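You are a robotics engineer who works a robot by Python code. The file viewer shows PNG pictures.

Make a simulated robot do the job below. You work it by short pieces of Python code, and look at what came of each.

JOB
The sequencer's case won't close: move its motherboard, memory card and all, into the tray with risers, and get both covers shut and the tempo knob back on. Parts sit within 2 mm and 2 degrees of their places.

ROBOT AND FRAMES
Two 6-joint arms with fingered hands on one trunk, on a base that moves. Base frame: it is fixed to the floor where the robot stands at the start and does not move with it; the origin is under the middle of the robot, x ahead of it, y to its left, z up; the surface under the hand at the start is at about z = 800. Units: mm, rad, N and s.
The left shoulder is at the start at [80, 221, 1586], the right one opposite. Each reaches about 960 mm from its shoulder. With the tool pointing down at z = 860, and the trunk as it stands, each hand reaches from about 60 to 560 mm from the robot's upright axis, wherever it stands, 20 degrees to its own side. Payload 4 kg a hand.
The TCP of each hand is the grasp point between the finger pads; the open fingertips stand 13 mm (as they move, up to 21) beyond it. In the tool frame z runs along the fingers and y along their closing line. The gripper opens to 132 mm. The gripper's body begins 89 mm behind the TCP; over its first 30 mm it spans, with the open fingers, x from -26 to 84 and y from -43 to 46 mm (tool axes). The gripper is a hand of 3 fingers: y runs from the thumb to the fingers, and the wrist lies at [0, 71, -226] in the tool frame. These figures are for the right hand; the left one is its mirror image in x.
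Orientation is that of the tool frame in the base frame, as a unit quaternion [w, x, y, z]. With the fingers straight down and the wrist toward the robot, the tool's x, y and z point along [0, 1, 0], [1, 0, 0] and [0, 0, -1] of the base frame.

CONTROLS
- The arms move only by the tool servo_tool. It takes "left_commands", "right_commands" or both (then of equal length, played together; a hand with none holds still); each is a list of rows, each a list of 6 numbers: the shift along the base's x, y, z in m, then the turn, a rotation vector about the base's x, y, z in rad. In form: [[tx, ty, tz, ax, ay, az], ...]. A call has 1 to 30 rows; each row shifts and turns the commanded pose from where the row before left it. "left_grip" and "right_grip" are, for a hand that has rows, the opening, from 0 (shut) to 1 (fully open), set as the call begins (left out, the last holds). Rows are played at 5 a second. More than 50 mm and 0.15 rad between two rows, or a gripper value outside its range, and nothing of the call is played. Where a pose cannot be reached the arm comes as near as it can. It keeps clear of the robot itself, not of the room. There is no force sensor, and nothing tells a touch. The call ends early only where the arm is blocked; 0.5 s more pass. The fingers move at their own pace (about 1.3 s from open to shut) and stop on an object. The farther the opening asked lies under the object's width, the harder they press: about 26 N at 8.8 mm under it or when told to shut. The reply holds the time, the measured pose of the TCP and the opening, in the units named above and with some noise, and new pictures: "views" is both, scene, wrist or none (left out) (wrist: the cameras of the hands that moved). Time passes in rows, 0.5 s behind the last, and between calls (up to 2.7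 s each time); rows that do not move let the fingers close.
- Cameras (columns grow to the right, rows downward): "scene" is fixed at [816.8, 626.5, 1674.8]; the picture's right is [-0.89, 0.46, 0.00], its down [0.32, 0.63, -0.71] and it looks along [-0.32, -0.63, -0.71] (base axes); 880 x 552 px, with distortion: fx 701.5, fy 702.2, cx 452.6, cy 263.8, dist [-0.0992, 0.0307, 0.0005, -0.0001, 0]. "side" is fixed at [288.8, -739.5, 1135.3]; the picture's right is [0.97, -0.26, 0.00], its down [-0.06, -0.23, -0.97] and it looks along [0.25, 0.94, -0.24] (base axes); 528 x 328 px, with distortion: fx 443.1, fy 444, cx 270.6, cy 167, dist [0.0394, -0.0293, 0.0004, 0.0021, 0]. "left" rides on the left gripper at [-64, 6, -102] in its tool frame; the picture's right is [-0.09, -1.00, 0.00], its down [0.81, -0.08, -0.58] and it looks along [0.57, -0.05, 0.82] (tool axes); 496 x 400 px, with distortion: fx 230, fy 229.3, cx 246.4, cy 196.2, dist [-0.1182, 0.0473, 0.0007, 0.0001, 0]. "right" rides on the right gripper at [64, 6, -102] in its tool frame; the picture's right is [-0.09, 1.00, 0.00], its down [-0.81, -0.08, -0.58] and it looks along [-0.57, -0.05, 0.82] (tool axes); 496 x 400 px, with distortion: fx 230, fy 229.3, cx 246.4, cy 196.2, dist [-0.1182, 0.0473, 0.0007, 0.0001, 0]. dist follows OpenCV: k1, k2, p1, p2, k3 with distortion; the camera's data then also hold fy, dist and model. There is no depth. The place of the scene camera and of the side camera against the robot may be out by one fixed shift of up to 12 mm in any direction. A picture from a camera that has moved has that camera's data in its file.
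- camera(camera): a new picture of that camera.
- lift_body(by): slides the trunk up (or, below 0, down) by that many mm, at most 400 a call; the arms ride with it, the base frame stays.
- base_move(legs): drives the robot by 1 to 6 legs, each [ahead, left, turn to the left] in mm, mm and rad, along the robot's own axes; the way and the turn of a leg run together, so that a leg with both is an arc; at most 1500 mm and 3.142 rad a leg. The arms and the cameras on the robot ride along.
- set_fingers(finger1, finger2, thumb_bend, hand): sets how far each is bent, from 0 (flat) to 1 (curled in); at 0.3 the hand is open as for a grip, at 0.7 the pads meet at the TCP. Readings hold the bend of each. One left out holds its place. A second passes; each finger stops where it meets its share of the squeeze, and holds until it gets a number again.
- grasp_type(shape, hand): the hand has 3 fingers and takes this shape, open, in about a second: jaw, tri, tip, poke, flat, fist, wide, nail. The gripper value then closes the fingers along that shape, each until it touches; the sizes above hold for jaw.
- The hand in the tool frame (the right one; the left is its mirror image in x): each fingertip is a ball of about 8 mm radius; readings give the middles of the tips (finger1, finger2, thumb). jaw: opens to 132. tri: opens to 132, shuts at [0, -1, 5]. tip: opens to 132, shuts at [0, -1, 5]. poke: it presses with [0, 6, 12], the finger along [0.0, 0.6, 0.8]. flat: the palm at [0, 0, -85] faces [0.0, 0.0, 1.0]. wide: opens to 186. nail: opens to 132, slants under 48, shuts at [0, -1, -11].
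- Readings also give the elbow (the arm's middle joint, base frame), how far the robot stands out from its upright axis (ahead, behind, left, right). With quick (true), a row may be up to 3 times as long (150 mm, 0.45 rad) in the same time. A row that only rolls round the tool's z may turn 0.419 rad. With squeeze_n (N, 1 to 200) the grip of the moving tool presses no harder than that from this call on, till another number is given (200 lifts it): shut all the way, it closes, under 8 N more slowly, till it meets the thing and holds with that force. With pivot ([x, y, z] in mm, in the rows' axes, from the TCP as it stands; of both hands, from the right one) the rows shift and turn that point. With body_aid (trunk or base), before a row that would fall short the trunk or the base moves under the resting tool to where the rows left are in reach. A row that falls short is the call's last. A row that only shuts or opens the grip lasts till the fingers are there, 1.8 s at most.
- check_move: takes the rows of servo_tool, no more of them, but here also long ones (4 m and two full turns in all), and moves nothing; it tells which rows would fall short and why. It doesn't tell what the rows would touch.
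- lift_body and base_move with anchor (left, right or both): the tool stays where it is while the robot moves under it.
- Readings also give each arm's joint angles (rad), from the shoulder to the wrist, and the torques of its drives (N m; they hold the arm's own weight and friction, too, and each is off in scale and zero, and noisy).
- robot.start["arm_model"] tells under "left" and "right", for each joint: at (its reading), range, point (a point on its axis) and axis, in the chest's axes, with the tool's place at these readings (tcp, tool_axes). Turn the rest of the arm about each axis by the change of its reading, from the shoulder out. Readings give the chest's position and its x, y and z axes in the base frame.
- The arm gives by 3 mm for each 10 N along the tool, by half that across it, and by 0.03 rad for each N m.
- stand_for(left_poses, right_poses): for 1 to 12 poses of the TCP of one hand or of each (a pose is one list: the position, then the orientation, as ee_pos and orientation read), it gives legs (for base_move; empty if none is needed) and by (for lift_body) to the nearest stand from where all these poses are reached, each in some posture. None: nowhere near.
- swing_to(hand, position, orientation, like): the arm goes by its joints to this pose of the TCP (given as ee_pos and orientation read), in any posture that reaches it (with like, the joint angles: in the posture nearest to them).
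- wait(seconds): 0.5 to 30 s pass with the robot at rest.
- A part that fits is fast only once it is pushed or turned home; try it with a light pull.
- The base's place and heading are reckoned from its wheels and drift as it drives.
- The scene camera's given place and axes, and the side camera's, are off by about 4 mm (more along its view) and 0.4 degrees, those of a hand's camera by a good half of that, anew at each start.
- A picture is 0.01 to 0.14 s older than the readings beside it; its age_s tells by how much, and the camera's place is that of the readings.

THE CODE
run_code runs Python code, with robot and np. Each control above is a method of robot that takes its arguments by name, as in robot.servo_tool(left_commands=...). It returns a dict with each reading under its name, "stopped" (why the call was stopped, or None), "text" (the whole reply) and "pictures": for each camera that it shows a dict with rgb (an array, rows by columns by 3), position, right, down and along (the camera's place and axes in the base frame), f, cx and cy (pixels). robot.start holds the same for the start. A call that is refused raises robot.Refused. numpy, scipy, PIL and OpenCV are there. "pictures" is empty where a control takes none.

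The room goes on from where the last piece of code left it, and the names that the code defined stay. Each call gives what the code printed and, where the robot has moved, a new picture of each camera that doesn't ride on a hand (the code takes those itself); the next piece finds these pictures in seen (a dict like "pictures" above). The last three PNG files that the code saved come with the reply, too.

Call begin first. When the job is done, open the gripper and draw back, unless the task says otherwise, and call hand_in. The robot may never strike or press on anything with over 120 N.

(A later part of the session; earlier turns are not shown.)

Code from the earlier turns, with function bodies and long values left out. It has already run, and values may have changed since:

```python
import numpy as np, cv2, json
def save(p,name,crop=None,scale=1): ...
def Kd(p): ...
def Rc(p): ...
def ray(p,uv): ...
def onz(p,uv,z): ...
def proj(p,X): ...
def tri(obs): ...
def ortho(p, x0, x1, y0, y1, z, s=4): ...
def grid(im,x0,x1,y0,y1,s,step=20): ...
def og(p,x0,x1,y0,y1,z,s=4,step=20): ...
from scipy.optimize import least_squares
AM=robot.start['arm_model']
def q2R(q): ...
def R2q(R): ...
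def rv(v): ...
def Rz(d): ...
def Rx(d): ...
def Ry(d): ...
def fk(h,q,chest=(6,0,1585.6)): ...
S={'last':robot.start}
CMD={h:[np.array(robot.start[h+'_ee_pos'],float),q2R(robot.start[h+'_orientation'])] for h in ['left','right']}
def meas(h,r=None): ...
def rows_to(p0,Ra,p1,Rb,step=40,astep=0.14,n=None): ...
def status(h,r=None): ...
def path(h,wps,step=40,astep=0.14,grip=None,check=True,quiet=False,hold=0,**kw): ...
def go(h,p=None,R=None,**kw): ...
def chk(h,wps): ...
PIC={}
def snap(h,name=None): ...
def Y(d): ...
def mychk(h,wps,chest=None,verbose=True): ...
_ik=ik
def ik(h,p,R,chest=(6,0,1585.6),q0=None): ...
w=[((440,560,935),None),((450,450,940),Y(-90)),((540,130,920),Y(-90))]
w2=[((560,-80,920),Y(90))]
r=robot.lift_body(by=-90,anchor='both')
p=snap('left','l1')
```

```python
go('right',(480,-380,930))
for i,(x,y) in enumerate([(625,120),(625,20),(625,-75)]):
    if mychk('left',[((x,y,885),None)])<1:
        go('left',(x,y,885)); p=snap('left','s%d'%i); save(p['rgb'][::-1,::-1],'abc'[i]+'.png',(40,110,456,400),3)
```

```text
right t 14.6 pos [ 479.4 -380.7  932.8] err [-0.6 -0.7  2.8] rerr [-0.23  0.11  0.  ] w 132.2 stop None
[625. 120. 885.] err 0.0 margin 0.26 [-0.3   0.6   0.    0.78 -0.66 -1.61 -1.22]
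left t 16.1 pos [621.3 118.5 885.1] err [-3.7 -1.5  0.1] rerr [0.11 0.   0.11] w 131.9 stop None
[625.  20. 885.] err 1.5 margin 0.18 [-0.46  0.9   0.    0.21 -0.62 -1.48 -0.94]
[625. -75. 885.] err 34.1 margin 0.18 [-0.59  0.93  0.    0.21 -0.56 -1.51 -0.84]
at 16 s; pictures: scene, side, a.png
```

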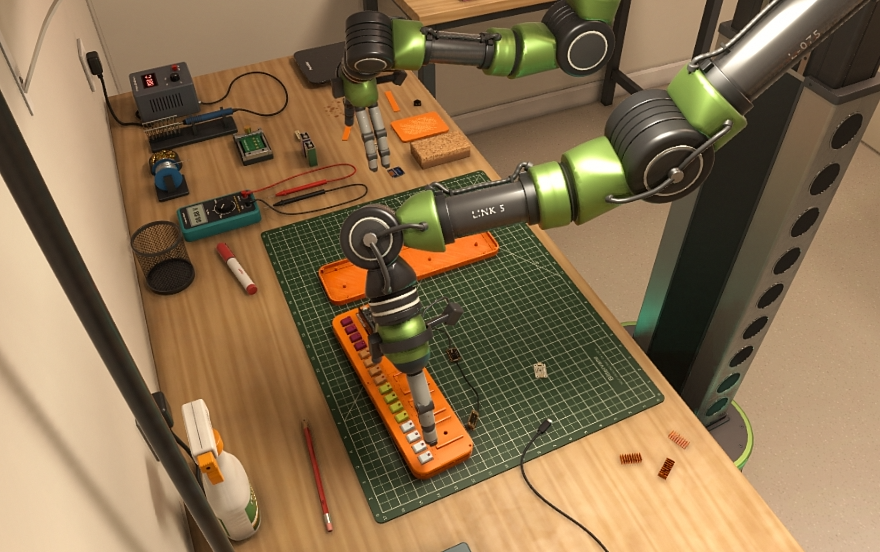

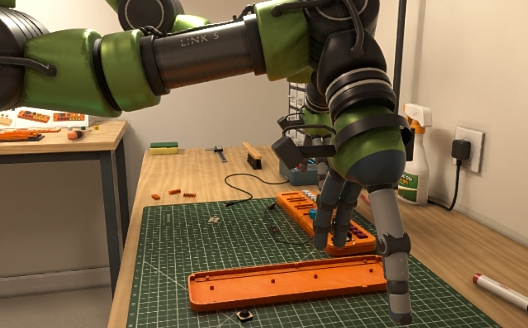

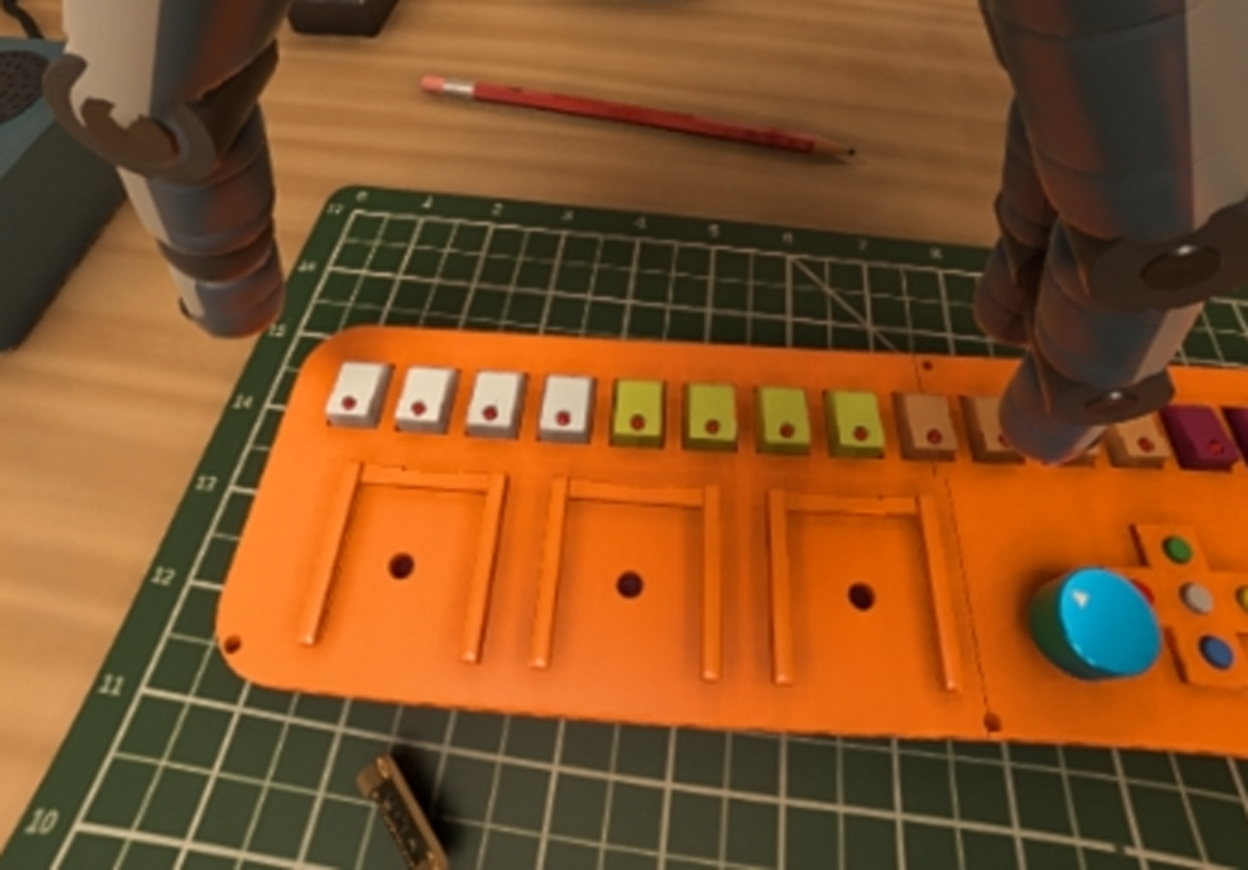

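```python
w=[((600,90,890),Y(-135)),((600,-60,885),Y(-180))]
if mychk('left',w)<1:
    path('left',w); p=snap('left','s1'); save(p,'a.png',(40,0,456,290),3)
    go('left',(600,30,885)); p=snap('left','s2'); save(p,'b.png',(40,0,456,290),3)
    go('left',(600,-130,885)); p=snap('left','s3'); save(p,'c.png',(40,0,456,290),3)
```

```text
[600.  90. 890.] err 0.0 margin 0.46 [-0.36  0.34  0.    1.21 -0.65 -1.29 -1.89]
[600. -60. 885.] err 0.0 margin 0.58 [-0.55  0.43  0.    1.06 -0.44 -0.92 -2.42]
left t 19.8 pos [597.1 -61.7 883.8] err [-2.9 -1.7 -1.2] rerr [ 0.   -0.16 -0.  ] w 131.9 stop None
left t 20.9 pos [597.8  30.2 886.8] err [-2.2  0.2  1.8] rerr [-0.08 -0.08 -0.  ] w 131.9 stop None
left t 22.4 pos [ 597.2 -133.4  886.3] err [-2.8 -3.4  1.3] rerr [ 0.16 -0.16 -0.  ] w 131.9 stop None
at 22 s; pictures: scene, side, a.png, b.png, c.png
```

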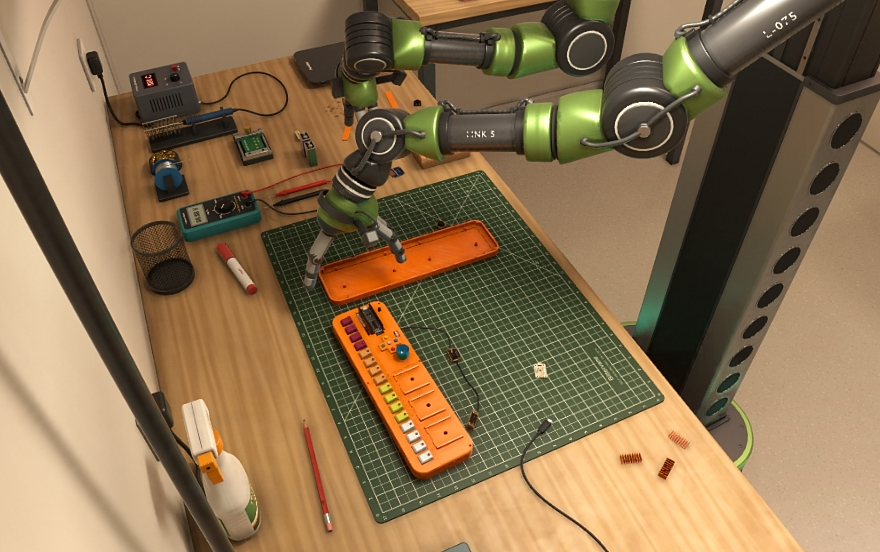

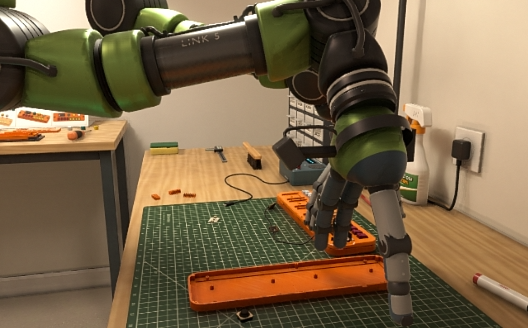

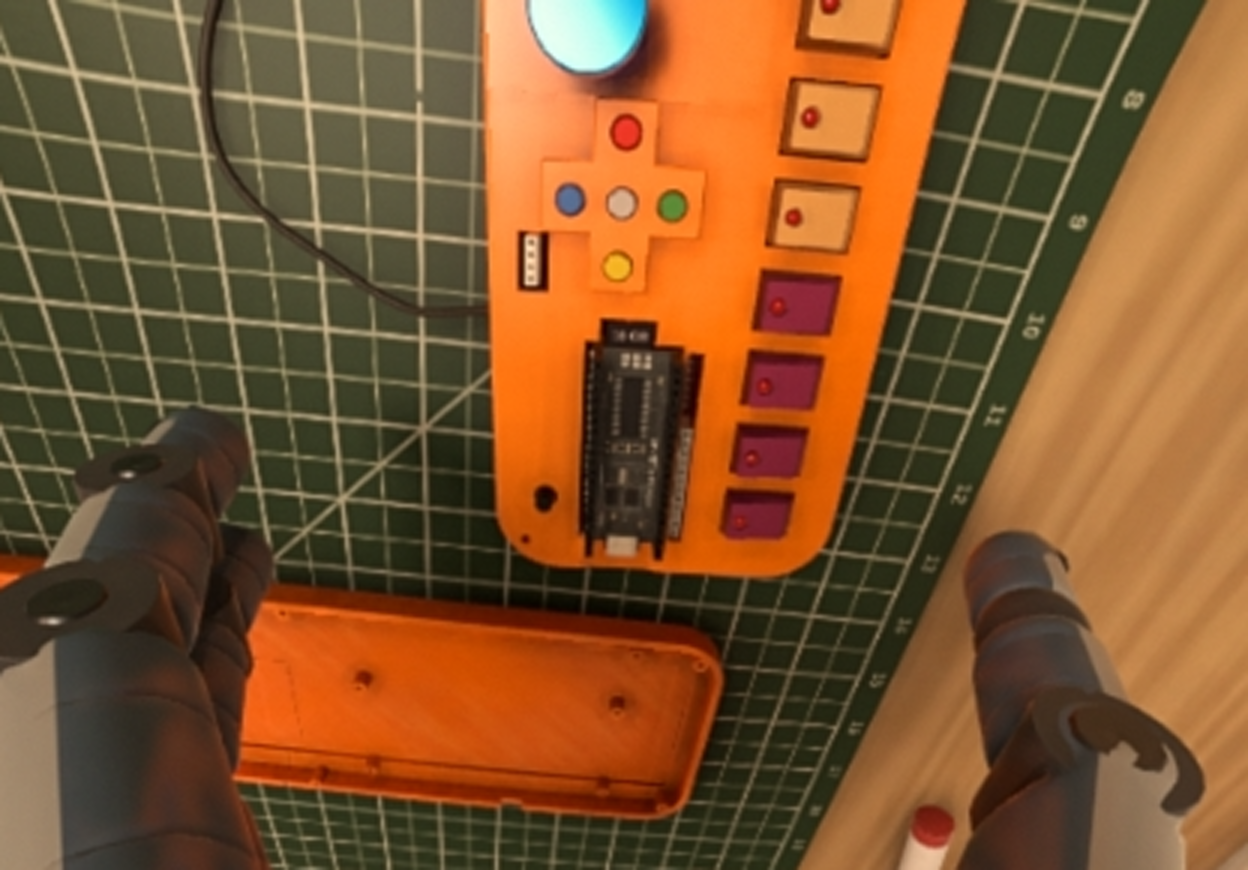

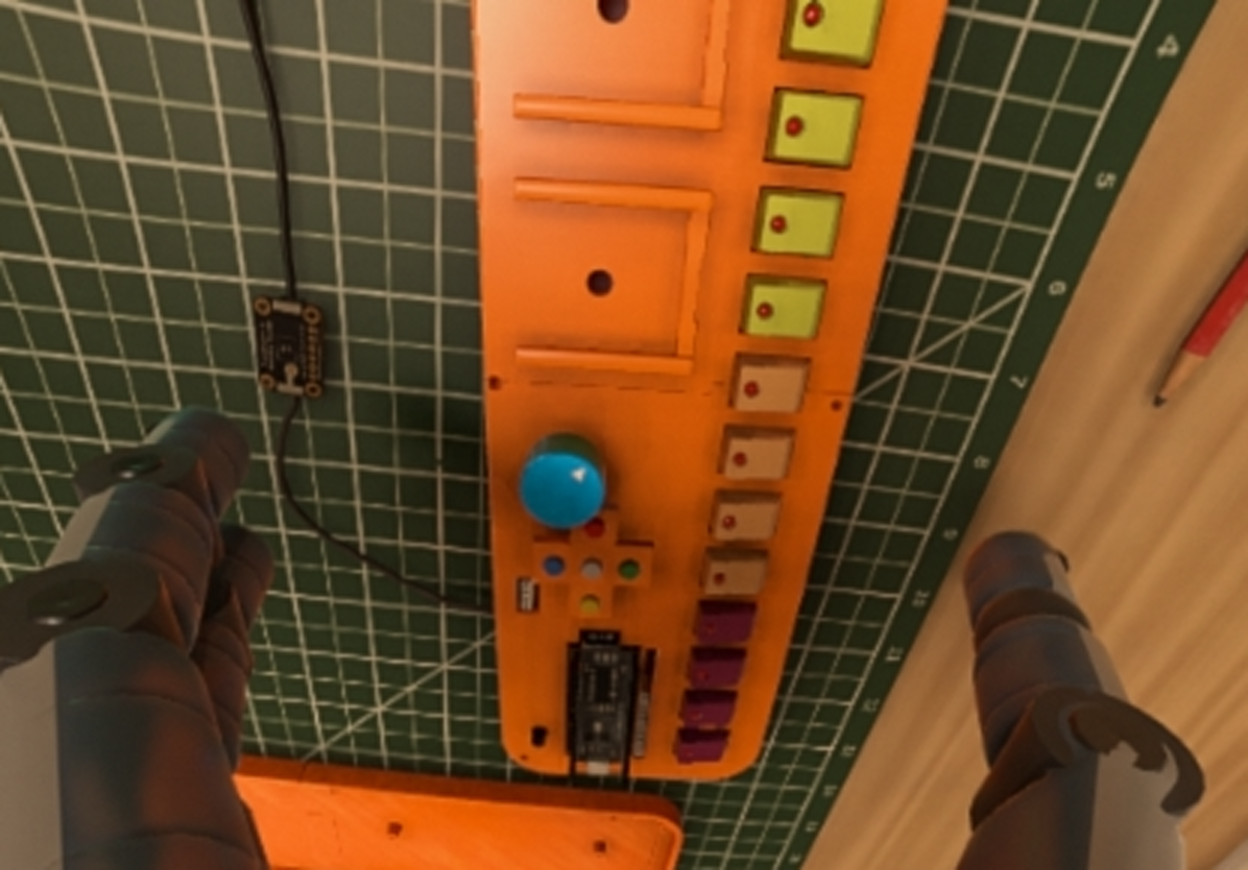

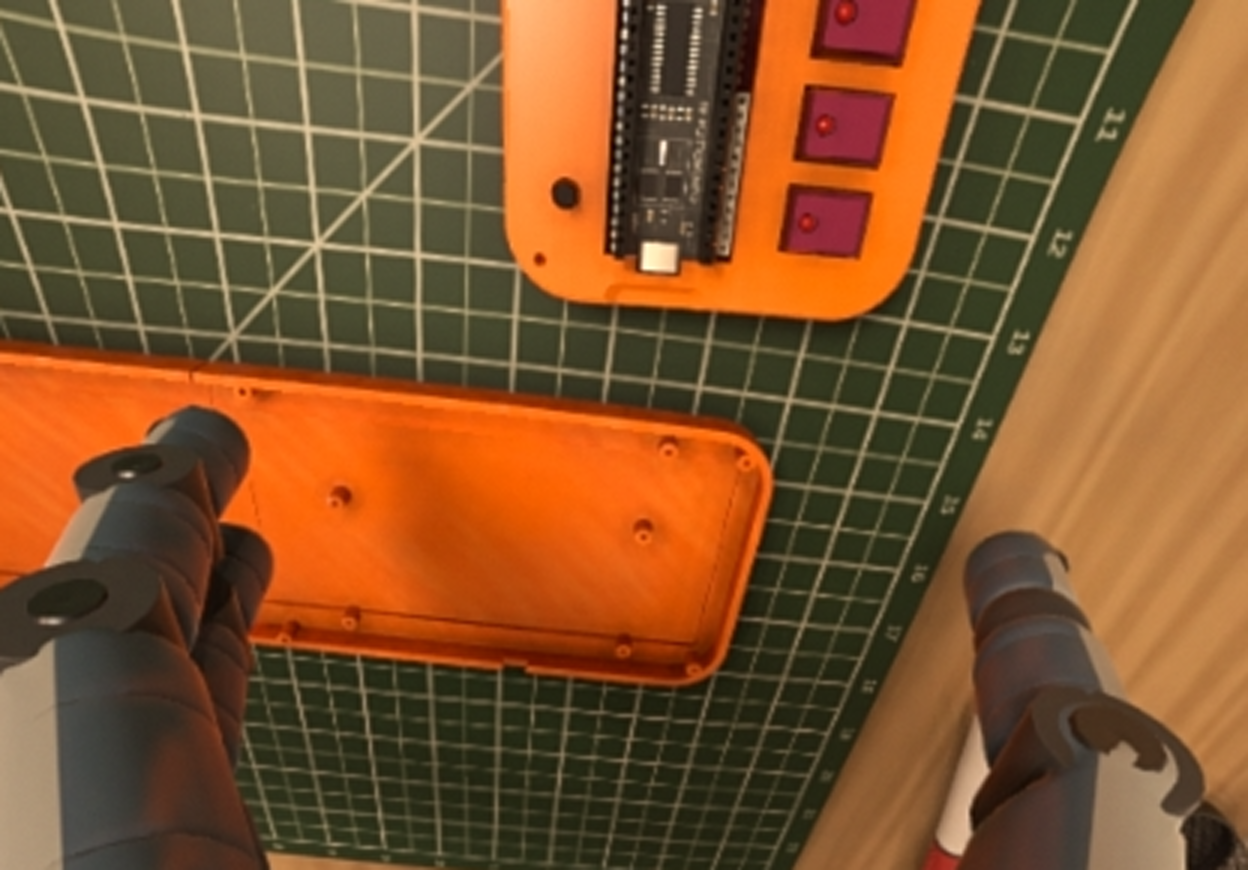

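```python
save(og(PIC['s2'],440,760,-160,120,800,4,20),'a.png')
save(og(PIC['s0'],480,760,-20,280,800,4,20),'b.png')
save(PIC['s1'],'c.png',(190,60,300,200),9)
```

```text
at 22 s; pictures: a.png, b.png, c.png
```

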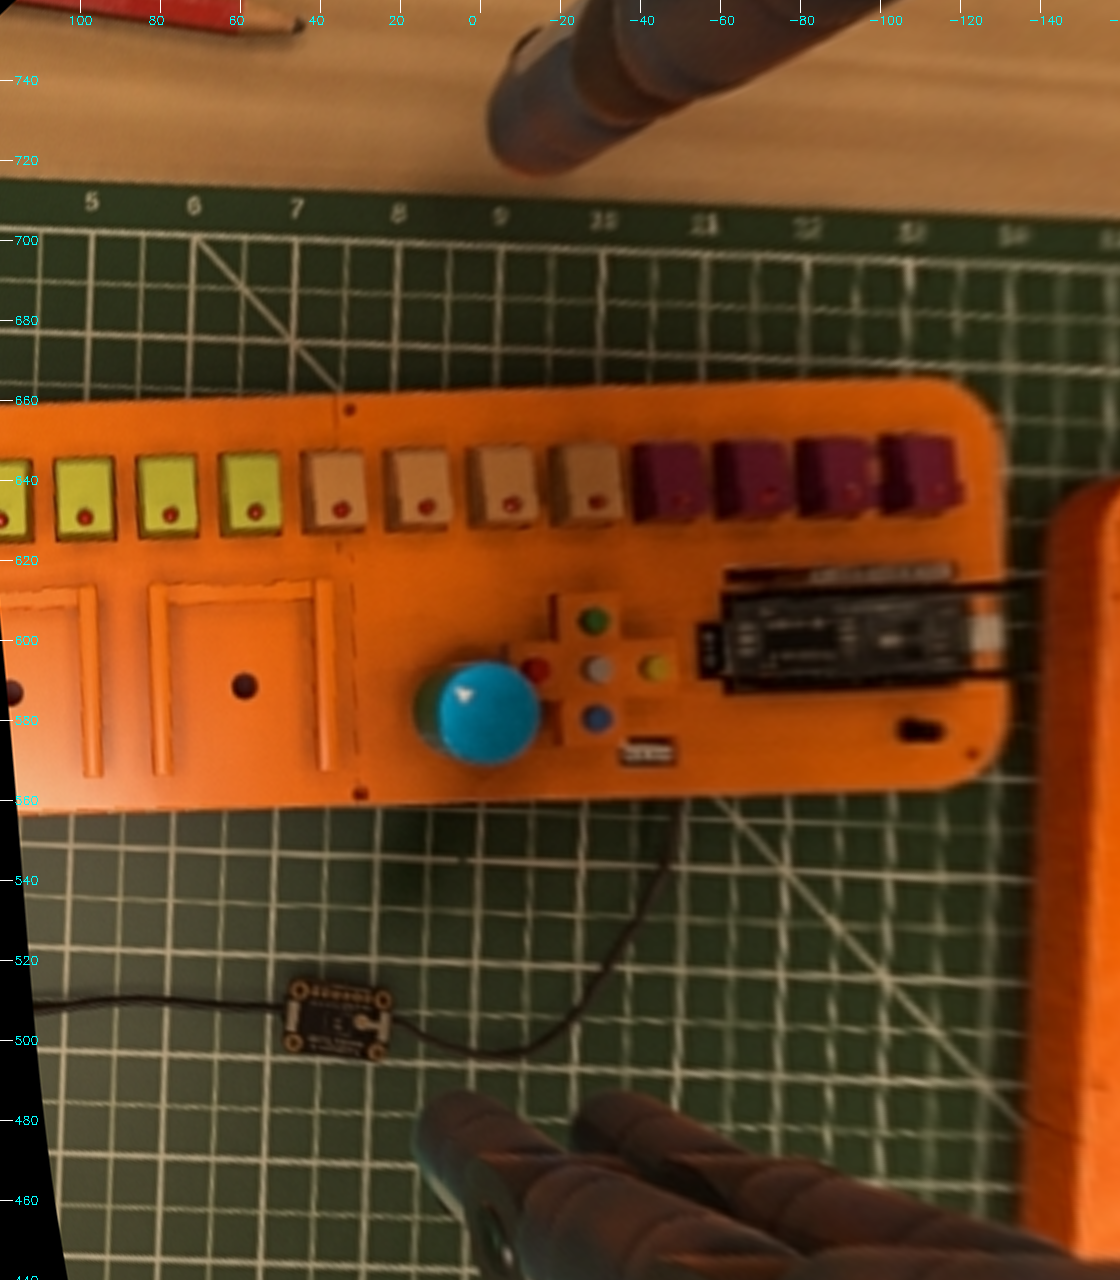

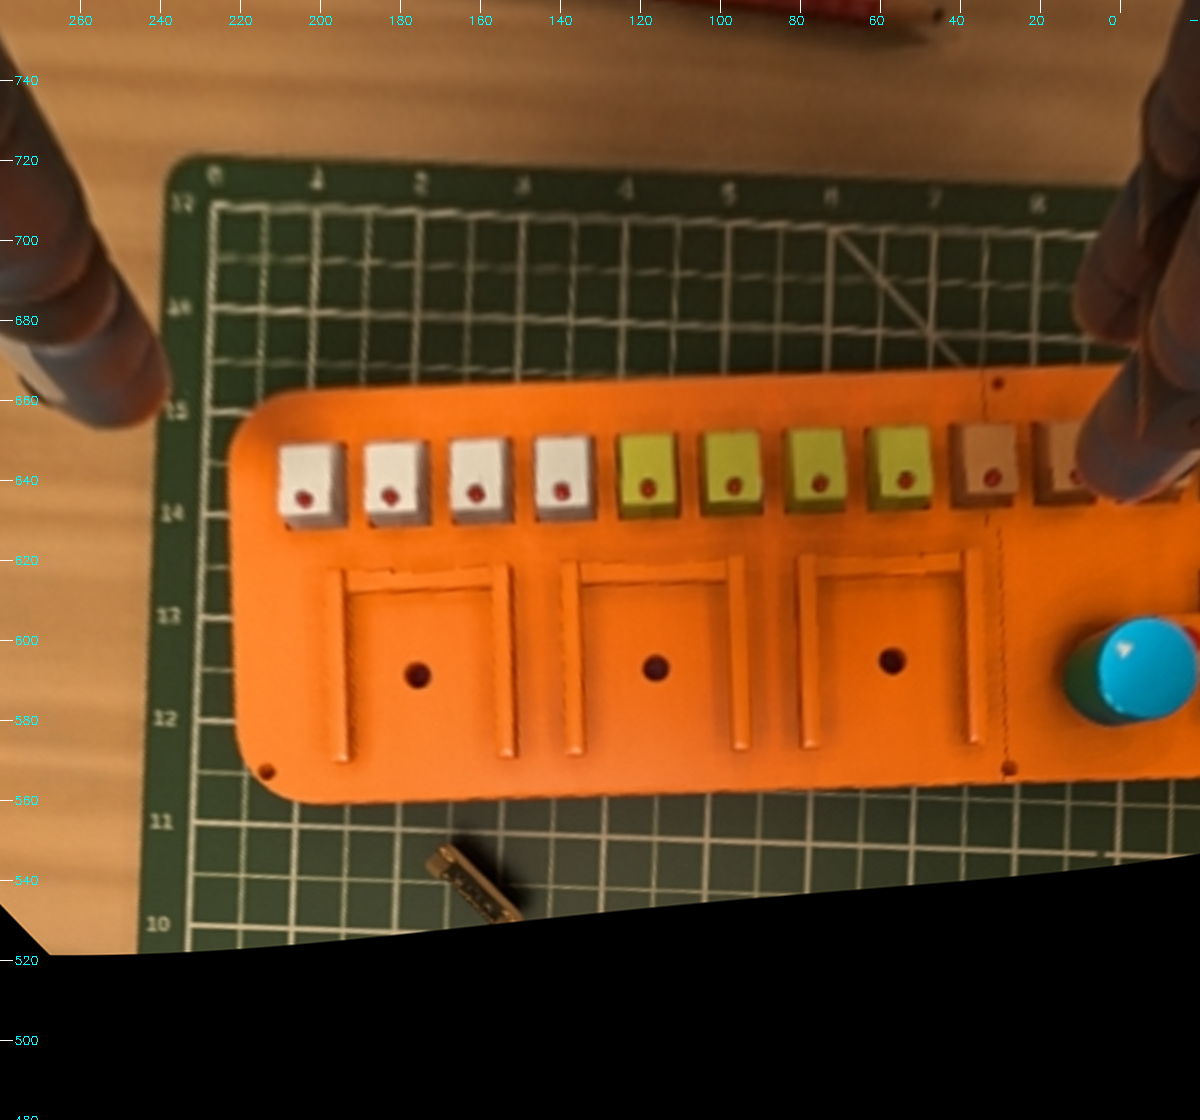

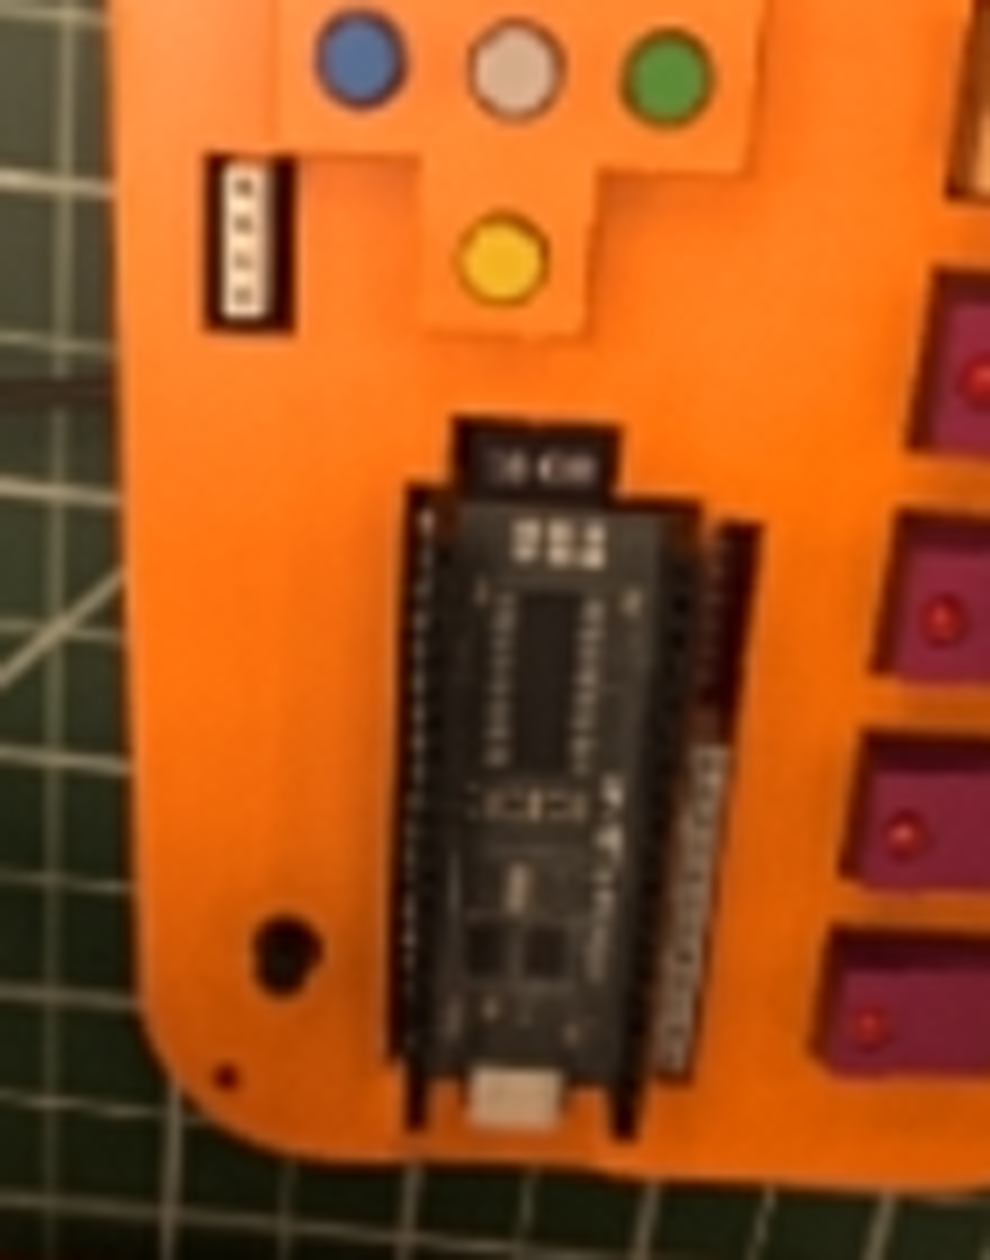

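```python
from scipy.ndimage import map_coordinates, gaussian_filter
MAT=dict(O=np.array([708.,225.,802.]),th=np.radians(-2.3),pitch=12.7)
def mat2w(a,b):
    # a along +x-ish (<=0), b along +y-ish (<=0), mm from the far left grid corner
    c,s=np.cos(MAT['th']),np.sin(MAT['th'])
    return np.stack([MAT['O'][0]+c*a-s*b,MAT['O'][1]+s*a+c*b,np.full_like(a,MAT['O'][2])],-1)
def w2mat(X):
    c,s=np.cos(MAT['th']),np.sin(MAT['th']); d=X-MAT['O']
    return np.stack([c*d[:,0]+s*d[:,1],-s*d[:,0]+c*d[:,1]],-1)
def line_obs(p,win=3.5):
    im=p['rgb'].astype('f4'); g=gaussian_filter(im.mean(2),0.6); H,W=g.shape
    P=MAT['pitch'];A=[];B=[];T=[]
    fr=np.array([0.3,0.5,0.7])
    for i in range(0,35):
        for j in range(0,46):
            for f in fr: A.append(-i*P);B.append(-(j+f)*P);T.append(0)
    for j in range(0,47):
        for i in range(0,34):
            for f in fr: A.append(-(i+f)*P);B.append(-j*P);T.append(1)
    A=np.array(A);B=np.array(B);T=np.array(T)
    X=mat2w(A,B); c=(X-p['position'])@Rc(p).T
    ok=(c[:,2]>30)&(np.hypot(c[:,0],c[:,1])<1.6*c[:,2]); A,B,T=A[ok],B[ok],T[ok]
    ts=np.linspace(-win,win,41)
    aa=A[:,None]+ts[None]*(T==0)[:,None]; bb=B[:,None]+ts[None]*(T==1)[:,None]
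    uv=proj(p,mat2w(aa,bb).reshape(-1,3)).reshape(len(A),len(ts),2)
    ok=(uv[...,0].min(1)>2)&(uv[...,0].max(1)<W-3)&(uv[...,1].min(1)>2)&(uv[...,1].max(1)<H-3)
    # px per mm across the line
    t=proj(p,mat2w(A+(T==1)*1.,B+(T==0)*1.))-uv[:,20]; t/=np.linalg.norm(t,axis=1,keepdims=True)
    d=(uv[:,-1]-uv[:,0])/(2*win); sc=np.abs(d[:,0]*t[:,1]-d[:,1]*t[:,0])
    ok&=sc>(0.7 if 'hand' in p else 0.45)
    A,B,T,uv,sc=A[ok],B[ok],T[ok],uv[ok],sc[ok]
    co=[uv[...,1],uv[...,0]]
    pr=map_coordinates(g,co,order=3,prefilter=True)
    ch=[map_coordinates(im[...,k],co,order=1) for k in range(3)]
    green=np.ones(len(A),bool)
    for e in (0,-1): green&=(ch[1][:,e]>ch[0][:,e]*0.98)&(ch[1][:,e]>ch[2][:,e]*1.12)
    base=np.maximum(pr[:,:4].mean(1),pr[:,-4:].mean(1)); pk=pr.max(1)
    good=green&(pk-base>14)&(np.abs(pr[:,0]-pr[:,-1])<0.5*(pk-base))
    wv=np.clip(pr-(base+0.3*(pk-base))[:,None],0,None); cen=(wv*np.arange(41)).sum(1)/np.maximum(wv.sum(1),1e-6)
    i0=np.clip(cen.astype(int),0,39); f=(cen-i0)[:,None]; n=np.arange(len(A))
    u=uv[n,i0]*(1-f)+uv[n,i0+1]*f
    val=np.where(T==0,A,B)
    return u[good],T[good],val[good],sc[good]
def adj(p,x):
    q=dict(p); q['position']=np.array(p['position'])+x[:3]; M=Rc(p)@rv(x[3:6]).T
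    q['right'],q['down'],q['along']=M; return q
def line_res(q,ob):
    u,T,val,sc=ob; m=w2mat(onz(q,u,MAT['O'][2]))
    return (np.where(T==0,m[:,0],m[:,1])-val)*sc
def pnp(p,verbose=False):
    q=p
    for win in (5,3.5):
        ob=line_obs(q,win)
        s=least_squares(lambda x:np.r_[line_res(adj(p,x),ob),x[:3]/30,x[3:]/0.05],np.zeros(6),loss='soft_l1',f_scale=0.25,x_scale=[1,1,1,.005,.005,.005])
        q=adj(p,s.x)
    r=line_res(q,ob); q['ob']=ob; q['raw']=p; q['dx']=s.x
    if verbose: print('pnp n',len(r),'med %.2f'%np.median(np.abs(r)),'dpos',np.round(s.x[:3],2),'drot',np.round(np.degrees(s.x[3:]),2))
    return q
Q={}
for k in PIC: print(k,end=' '); Q[k]=pnp(PIC[k],True)
```

```text
t1 pnp n 1681 med 0.07 dpos [-2.55  2.6   1.11] drot [-0.04  0.2  -0.36]
l1 pnp n 776 med 0.07 dpos [ 0.91  0.98 -0.37] drot [-0.09  0.18 -0.28]
s0 pnp n 350 med 0.08 dpos [ 0.88  0.42 -0.29] drot [ 0.07  0.04 -0.25]
s1 pnp n 954 med 0.09 dpos [ 1.82  1.26 -0.84] drot [-0.06 -0.03 -0.29]
s2 pnp n 905 med 0.07 dpos [1.67 1.72 0.47] drot [-0.02 -0.03 -0.25]
s3 pnp n 912 med 0.08 dpos [ 0.69  2.39 -1.39] drot [ 0.09 -0.02 -0.19]
at 22 s; pictures: none, as the robot has not moved
```

```python
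def U(x,y,crop=(40,0),s=3): return ((x+.5)/s-.5+crop[0],(y+.5)/s-.5+crop[1])
def U0(x,y): 
    u=U(x,y,(40,110),3); return (495-u[0],399-u[1])
def T(name,*obs):
    X,e=tri([(Q[k],u) for k,u in obs]); print(name,np.round(X,1),[tuple(float(a) for a in x) for x in e]); return X
T('hole teensy',('s1',U(525,539)),('s2',U(524,757)),('s3',U(539,259)))
T('hole mid near',('s2',U(494,383)),('s0',U0(992,722)))
T('hole mid far',('s2',U(836,405)),('s0',U0(927,365)))
T('pocket3',('s2',U(599,282)),('s0',U0(860,596)))
T('pocket2',('s2',U(612,7)),('s0',U0(628,584)))
T('knob top',('s2',U(562,489)),('s0',U0(1108,624)),('s1',U(587,14)))
T('dpad centre',('s2',U(591,568)),('s1',U(621,203)),('s0',U0(1197,598)))
T('dpad green',('s2',U(628,569)),('s1',U(672,205)),('s0',U0(1178,549)))
T('led 13',('s2',U(711,629)),('s1',U(778,306)),('s0',U0(1215,446)))
T('led 14',('s1',U(764,386)),('s3',U(844,11)))
T('led 16',('s1',U(740,523)),('s3',U(806,221)))
T('led 8',('s2',U(764,310)),('s0',U0(860,433)))
T('usb',('s1',U(621,545)),('s3',U(658,257)),('s2',U(598,768)))
T('black pin',('s1',U(544,499)),('s3',U(565,193)))
T('card text',('s1',U(630,335)),('s2',U(600,637)))
T('jst',('s1',U(532,260)),('s2',U(525,596)))
T('riser A top',('s1',U(617,708)),('s3',U(644,536)))
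T('riser B top',('s1',U(361,684)),('s3',U(335,501)))
T('boss',('s1',U(700,666)),('s3',U(744,463)))
T('boss2',('s1',U(660,808)),('s3',U(694,669)))
```

```text
hole teensy [575.  -94.2 823.8] [(-0.0, -0.0), (0.1, 0.0), (-0.1, 0.0)]
hole mid near [566.9  40.3 825.7] [(0.0, -0.0), (-0.1, -0.0)]
hole mid far [650.5  41.7 824.1] [(-0.1, 0.1), (0.1, 0.0)]
pocket3 [590.2  65.2 824.6] [(0.0, -0.0), (-0.0, -0.0)]
pocket2 [589.  116.1 823.2] [(0.3, -0.7), (-0.5, -0.3)]
knob top [584.9  20.2 839.9] [(-0.1, 0.3), (0.6, 0.6), (-0.5, 0.1)]
dpad centre [593.5  -9.6 827.9] [(0.1, 0.1), (-0.2, -0.0), (0.2, 0.0)]
dpad green [603.8  -8.9 828.1] [(0.3, 0.2), (-0.2, -0.1), (0.2, -0.1)]
led 13 [629.4 -26.5 829.8] [(-0.2, 0.1), (0.3, 0.0), (0.1, -0.1)]
led 14 [629.7 -44.7 829.4] [(-0.1, -0.0), (0.1, 0.0)]
led 16 [630.3 -80.4 830.8] [(-0.2, -0.0), (0.2, 0.0)]
led 8 [626.9  63.7 830.1] [(0.0, -0.0), (-0.0, -0.0)]
usb [600.8 -90.7 829.6] [(0.0, 0.2), (0.2, -0.1), (-0.2, -0.1)]
black pin [580.1 -80.3 826.3] [(0.1, 0.0), (-0.2, -0.0)]
card text [598.  -37.6 823.2] [(-0.3, -0.0), (0.2, 0.0)]
jst [575.3 -22.7 825. ] [(-0.4, -0.0), (0.3, 0.0)]
riser A top [ 607.  -172.8  806.9] [(0.2, 0.0), (-0.3, -0.0)]
riser B top [ 516.3 -166.6  810.1] [(-0.3, 0.1), (0.4, -0.0)]
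boss [ 631.  -142.4  815.9] [(-0.3, -0.1), (0.3, 0.1)]
boss2 [ 627.4 -214.9  817.7] [(0.3, 0.1), (-0.4, -0.1)]
at 22 s; pictures: none, as the robot has not moved
```

```python
def shot(h,name,v=True):
    p=snap(h,name); Q[name]=pnp(p,v); return Q[name]
Rt=Ry(-55)@Y(-90)
w=[((590,-30,910),None),((560,0,910),Y(-110)),((590,-30,910),Rt),((600,-40,868),Rt)]
if mychk('left',w)<1:
    path('left',w); p=shot('left','v1'); save(p['rgb'][::-1,::-1],'a.png',(0,150,496,400),2.8)
    w=[((600,120,868),Rt)]
    if mychk('left',w)<1:
        path('left',w); p=shot('left','v2'); save(p['rgb'][::-1,::-1],'b.png',(0,150,496,400),2.8)
```

```text
[590. -30. 910.] err 0.0 margin 0.48 [-0.52  0.34  0.    1.27 -0.38 -1.02 -2.52]
[560.   0. 910.] err 0.0 margin 0.31 [-0.56  0.44  0.    1.11 -0.68 -1.7  -1.4 ]
[590. -30. 910.] err 0.0 margin 0.36 [-0.78  0.24  0.    1.12 -1.12 -1.49 -0.24]
[600. -40. 868.] err 0.0 margin 0.60 [-0.78  0.36  0.    0.82 -1.14 -1.41 -0.07]
left t 27.3 pos [599.1 -41.7 870.1] err [-0.9 -1.7  2.1] rerr [-0.2  -0.28 -0.11] w 131.9 stop None
pnp n 11 med 0.03 dpos [ 0.03  0.66 -0.57] drot [-0.03 -0.07 -0.07]
[600. 120. 868.] err 0.0 margin 0.63 [-0.47  0.05  0.    1.25 -1.18 -1.18 -0.31]
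left t 28.7 pos [597.8 116.9 867.1] err [-2.2 -3.1 -0.9] rerr [-0.2  -0.03 -0.36] w 131.9 stop None
pnp n 12 med 0.04 dpos [ 1.77  2.04 -1.  ] drot [ 0.11  0.   -0.41]
at 29 s; pictures: scene, side, a.png, b.png
```

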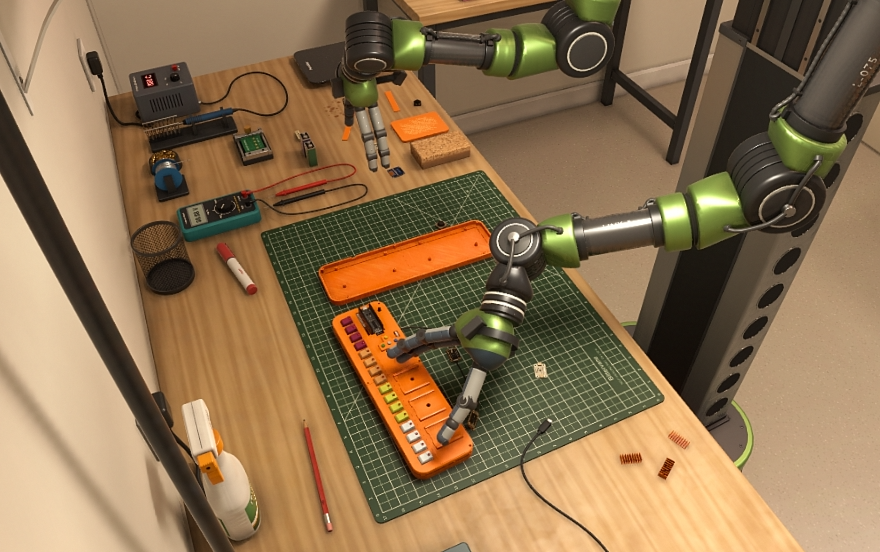

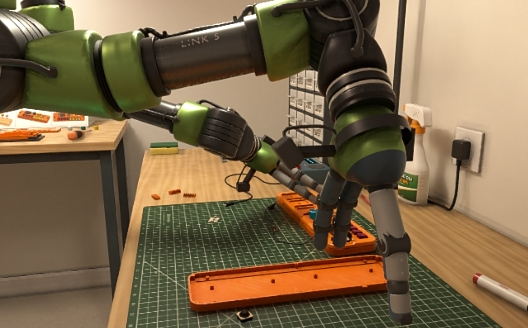

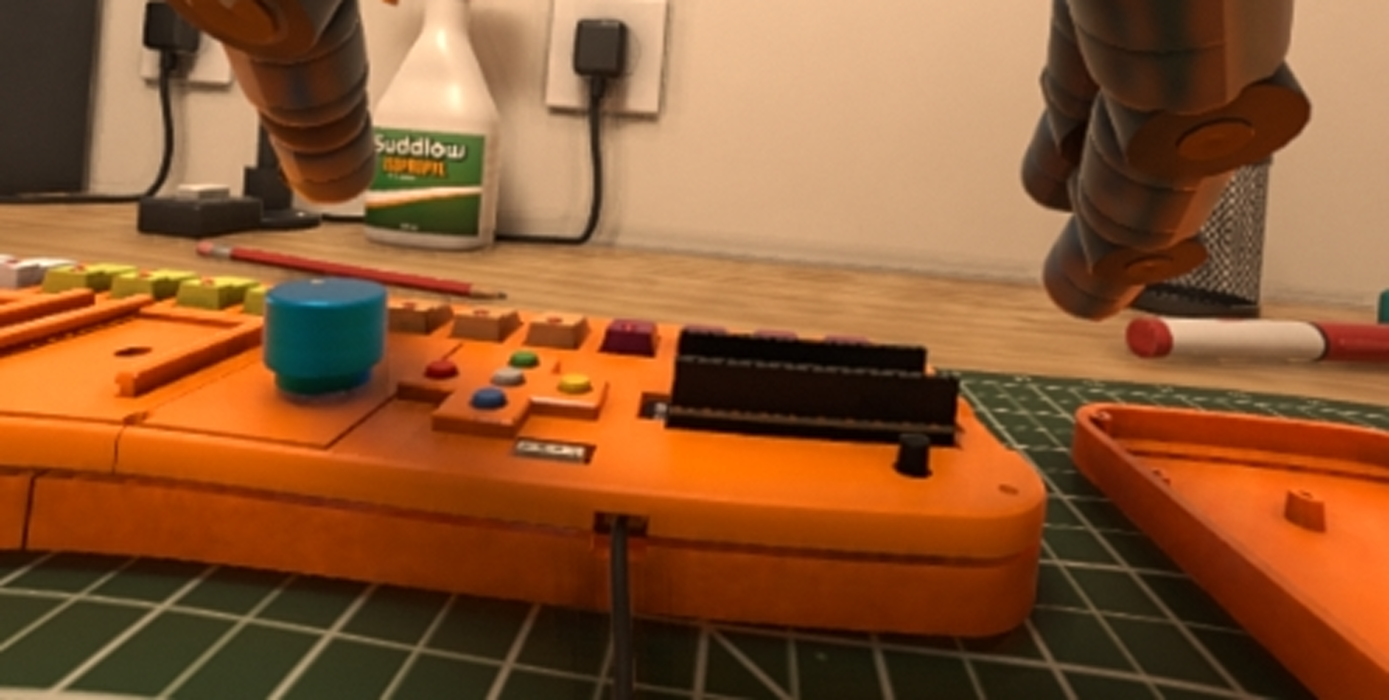

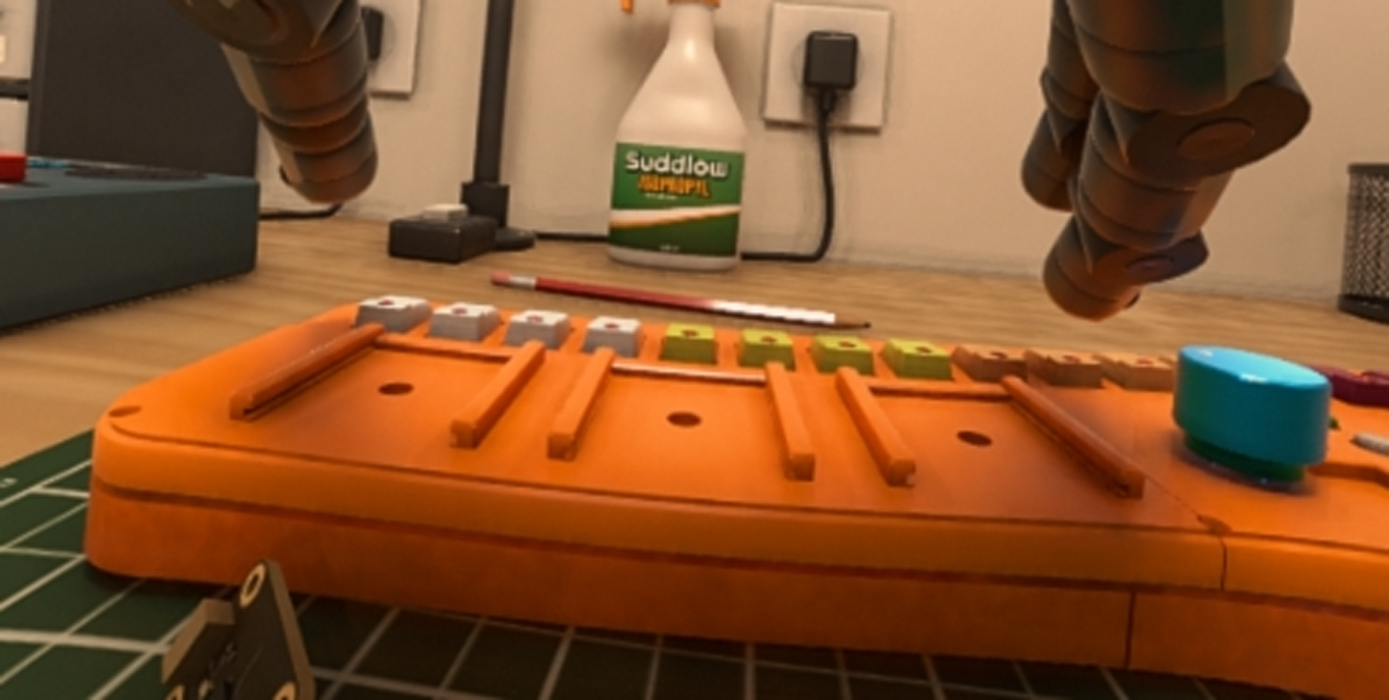

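```python
s_=seen['scene']
for uv in [(645,315),(712,60),(690,390),(760,150),(733,435),(810,210)]:
    print(uv,[np.round(onz(s_,uv,z)[0,:2]) for z in (300,600,900,1200)])
print([np.round(onz(s_,uv,z)[0,:2]) for uv in [(752,440),(735,403),(740,468),(625,323)] for z in (100,250)])
w=[((590,120,910),Rt),((520,120,900),Y(-90)),((450,100,880),Y(-90))]
mychk('left',w); path('left',w); shot('left','c1')
for i,(p,R) in enumerate([((450,60,870),Y(-140)),((450,40,880),Y(-175)),((430,20,900),Ry(15)@Y(-160)),((470,-60,880),Y(-60)),((500,-60,880),Rx(15)@Y(-100))]):
    if mychk('left',[(p,R)])<1: go('left',p,R); shot('left','c%d'%(i+2))
save(Q['c6'] if 'c6' in Q else Q['c1'],'a.png',None,2)
```

```text
(645, 315) [array([-169., -197.]), array([ 46., -17.]), array([261., 162.]), array([476., 342.])]
(712, 60) [array([-1265., -1144.]), array([-810., -757.]), array([-356., -371.]), array([98., 15.])]
(690, 390) [array([-118.,   41.]), array([ 86., 169.]), array([290., 297.]), array([494., 424.])]
(760, 150) [array([-984., -600.]), array([-591., -333.]), array([-198.,  -65.]), array([195., 203.])]
(733, 435) [array([-125.,  184.]), array([ 81., 281.]), array([286., 377.]), array([492., 474.])]
(810, 210) [array([-896., -297.]), array([-523.,  -96.]), array([-149.,  106.]), array([225., 307.])]
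[array([-296.,  155.]), array([-190.,  200.]), array([-335.,   47.]), array([-226.,  102.]), array([-211.,  200.]), array([-113.,  241.]), array([-240., -319.]), array([-139., -229.])]
[590. 120. 910.] err 0.0 margin 0.76 [-0.48 -0.01  0.    1.44 -1.13 -1.25 -0.43]
[520. 120. 900.] err 0.0 margin 0.16 [-0.37  0.25  0.    1.37 -0.67 -1.85 -1.32]
[450. 100. 880.] err 0.0 margin 0.10 [-0.47  0.1   0.    1.51 -0.65 -1.9  -1.23]
left t 31.4 pos [447.   97.4 881.9] err [-3.  -2.6  1.9] rerr [ 0.11 -0.23 -0.  ] w 131.9 stop None
pnp n 1884 med 0.08 dpos [ 0.62  1.69 -0.37] drot [ 0.05 -0.01 -0.29]
[450.  60. 870.] err 0.0 margin 0.22 [-0.57 -0.01  0.    1.61 -0.67 -1.41 -1.82]
left t 33.3 pos [448.2  58.2 869.5] err [-1.8 -1.8 -0.5] rerr [ 0.21 -0.1   0.05] w 131.9 stop None
pnp n 1986 med 0.06 dpos [ 1.    2.43 -0.62] drot [ 0.06  0.02 -0.19]
[450.  40. 880.] err 0.0 margin 0.60 [-0.55 -0.07  0.    1.71 -0.45 -1.09 -2.4 ]
left t 34.8 pos [447.5  38.  880.3] err [-2.5 -2.   0.3] rerr [0.32 0.18 0.27] w 131.9 stop None
pnp n 1870 med 0.08 dpos [ 0.9   3.15 -2.08] drot [ 0.   -0.03 -0.17]
[430.  20. 900.] err 0.0 margin 0.52 [-0.57  0.08  0.    1.62 -0.4  -1.49 -2.26]
left t 36.0 pos [427.   18.9 901.3] err [-3.  -1.1  1.3] rerr [ 0.04 -0.15  0.12] w 131.9 stop None
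pnp n 2064 med 0.07 dpos [ 0.78  1.52 -0.5 ] drot [ 0.06 -0.13 -0.35]
[470. -60. 880.] err 18.2 margin 0.00 [-0.67  0.56  0.    0.8  -0.26 -2.01 -0.42]
[500. -60. 880.] err 0.0 margin 0.17 [-0.78  0.69  0.    0.53 -0.74 -1.84 -0.95]
left t 38.5 pos [499.8 -62.6 879.7] err [-0.2 -2.6 -0.3] rerr [ 0.1  -0.09  0.27] w 131.9 stop None
pnp n 1651 med 0.07 dpos [ 0.43  2.21 -1.36] drot [ 0.01  0.03 -0.26]
at 39 s; pictures: scene, side, a.png
```

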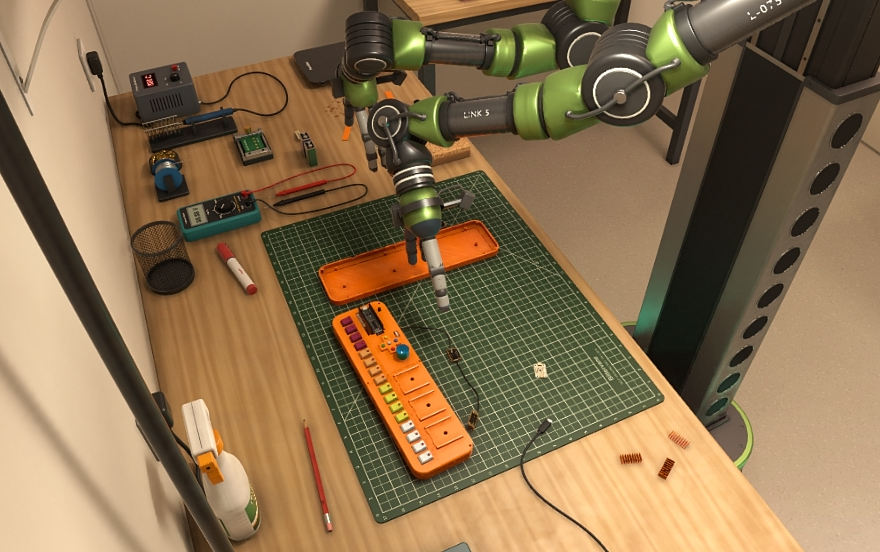

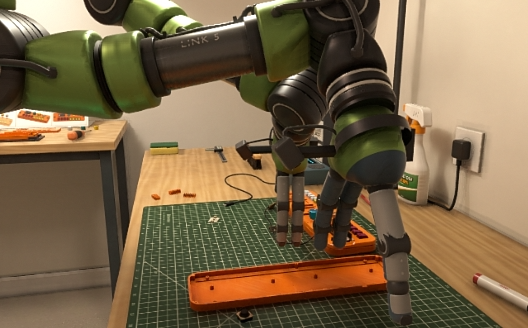

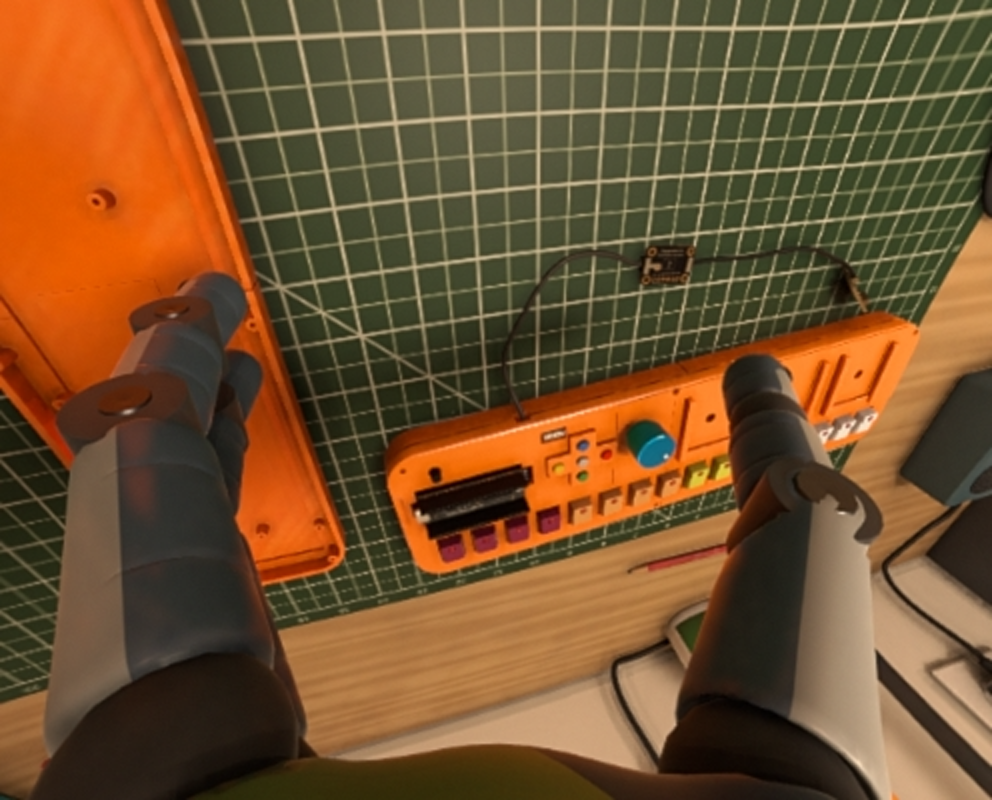

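```python
go('left',(500,60,915),Y(-120))
go('right',(440,-330,925),Y(110))
before={h:meas(h) for h in CMD}
r=robot.base_move(legs=[[100,-50,0]]); S['last']=r; print(r['text'])
for h in CMD: CMD[h][0]=CMD[h][0]+meas(h)[0]-before[h][0]; status(h)
shot('left','c7'); shot('right','r1')
```

```text
left t 40.1 pos [499.5  57.  914.4] err [-0.5 -3.  -0.6] rerr [ 0.    0.   -0.27] w 131.9 stop None
right t 41.4 pos [ 440.2 -331.2  926.4] err [ 0.2 -1.2  1.4] rerr [-0.15  0.21 -0.19] w 132.2 stop None
t: 43.5
left_ee_pos: [597.9, 8.2, 916.3]
left_orientation: [-0.001, 0.966, -0.259, 0.0]
left_grip_width: 131.9
left_shape: jaw
left_bend: [0.3, 0.3, 0.3]
left_fingertips: [[-11.8, 73.5, 4.9], [12.1, 73.7, 4.5], [0.6, -75.0, 3.5]]
left_joint angles: [-0.531, 0.164, 0.0, 1.541, -0.705, -1.676, -1.655]
left_joint torques: [1.0, 13.87, 0.09, 8.58, -0.36, 0.12, 0.11]
left_elbow: [262.4, 121.8, 1133.2]
right_ee_pos: [536.5, -380.4, 927.8]
right_orientation: [-0.002, -0.172, 0.985, -0.002]
right_grip_width: 132.2
right_shape: jaw
right_bend: [0.3, 0.3, 0.3]
right_fingertips: [[11.9, 73.7, 5.0], [-11.9, 74.0, 4.9], [0.1, -75.2, 4.1]]
right_joint angles: [0.124, -0.117, 0.0, 1.895, -0.62, -1.447, -2.068]
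right_joint torques: [0.55, 6.89, 0.01, 6.95, -0.16, 0.43, -0.06]
right_elbow: [173.7, -269.3, 1121.4]
trunk travel left (down, up): [-749.0, 91.0]
robot x, y, heading: [95.7, -50.9, -0.005]
stands out: [550.0, 290.0, 319.0, 414.0]
chest position: [99.5, -49.7, 1497.1]
chest axes: [[1.0, 0.0007, -0.0005], [-0.0007, 1.0, 0.0], [0.0005, 0.0, 1.0]]
left t 43.5 pos [597.9   8.2 916.3] err [ 1.6 -2.4  0.1] rerr [ 0.11 -0.03 -0.02] w 131.9 stop None
right t 43.5 pos [ 536.5 -380.4  927.8] err [ 0.2 -1.2  1.4] rerr [-0.27  0.19 -0.19] w 132.2 stop None
pnp n 792 med 0.07 dpos [-0.61  1.41 -1.4 ] drot [ 0.04  0.05 -0.43]
pnp n 1003 med 0.05 dpos [-4.87 -0.47  0.61] drot [-0.1  -0.06 -0.56]
at 43 s; pictures: scene, side
```

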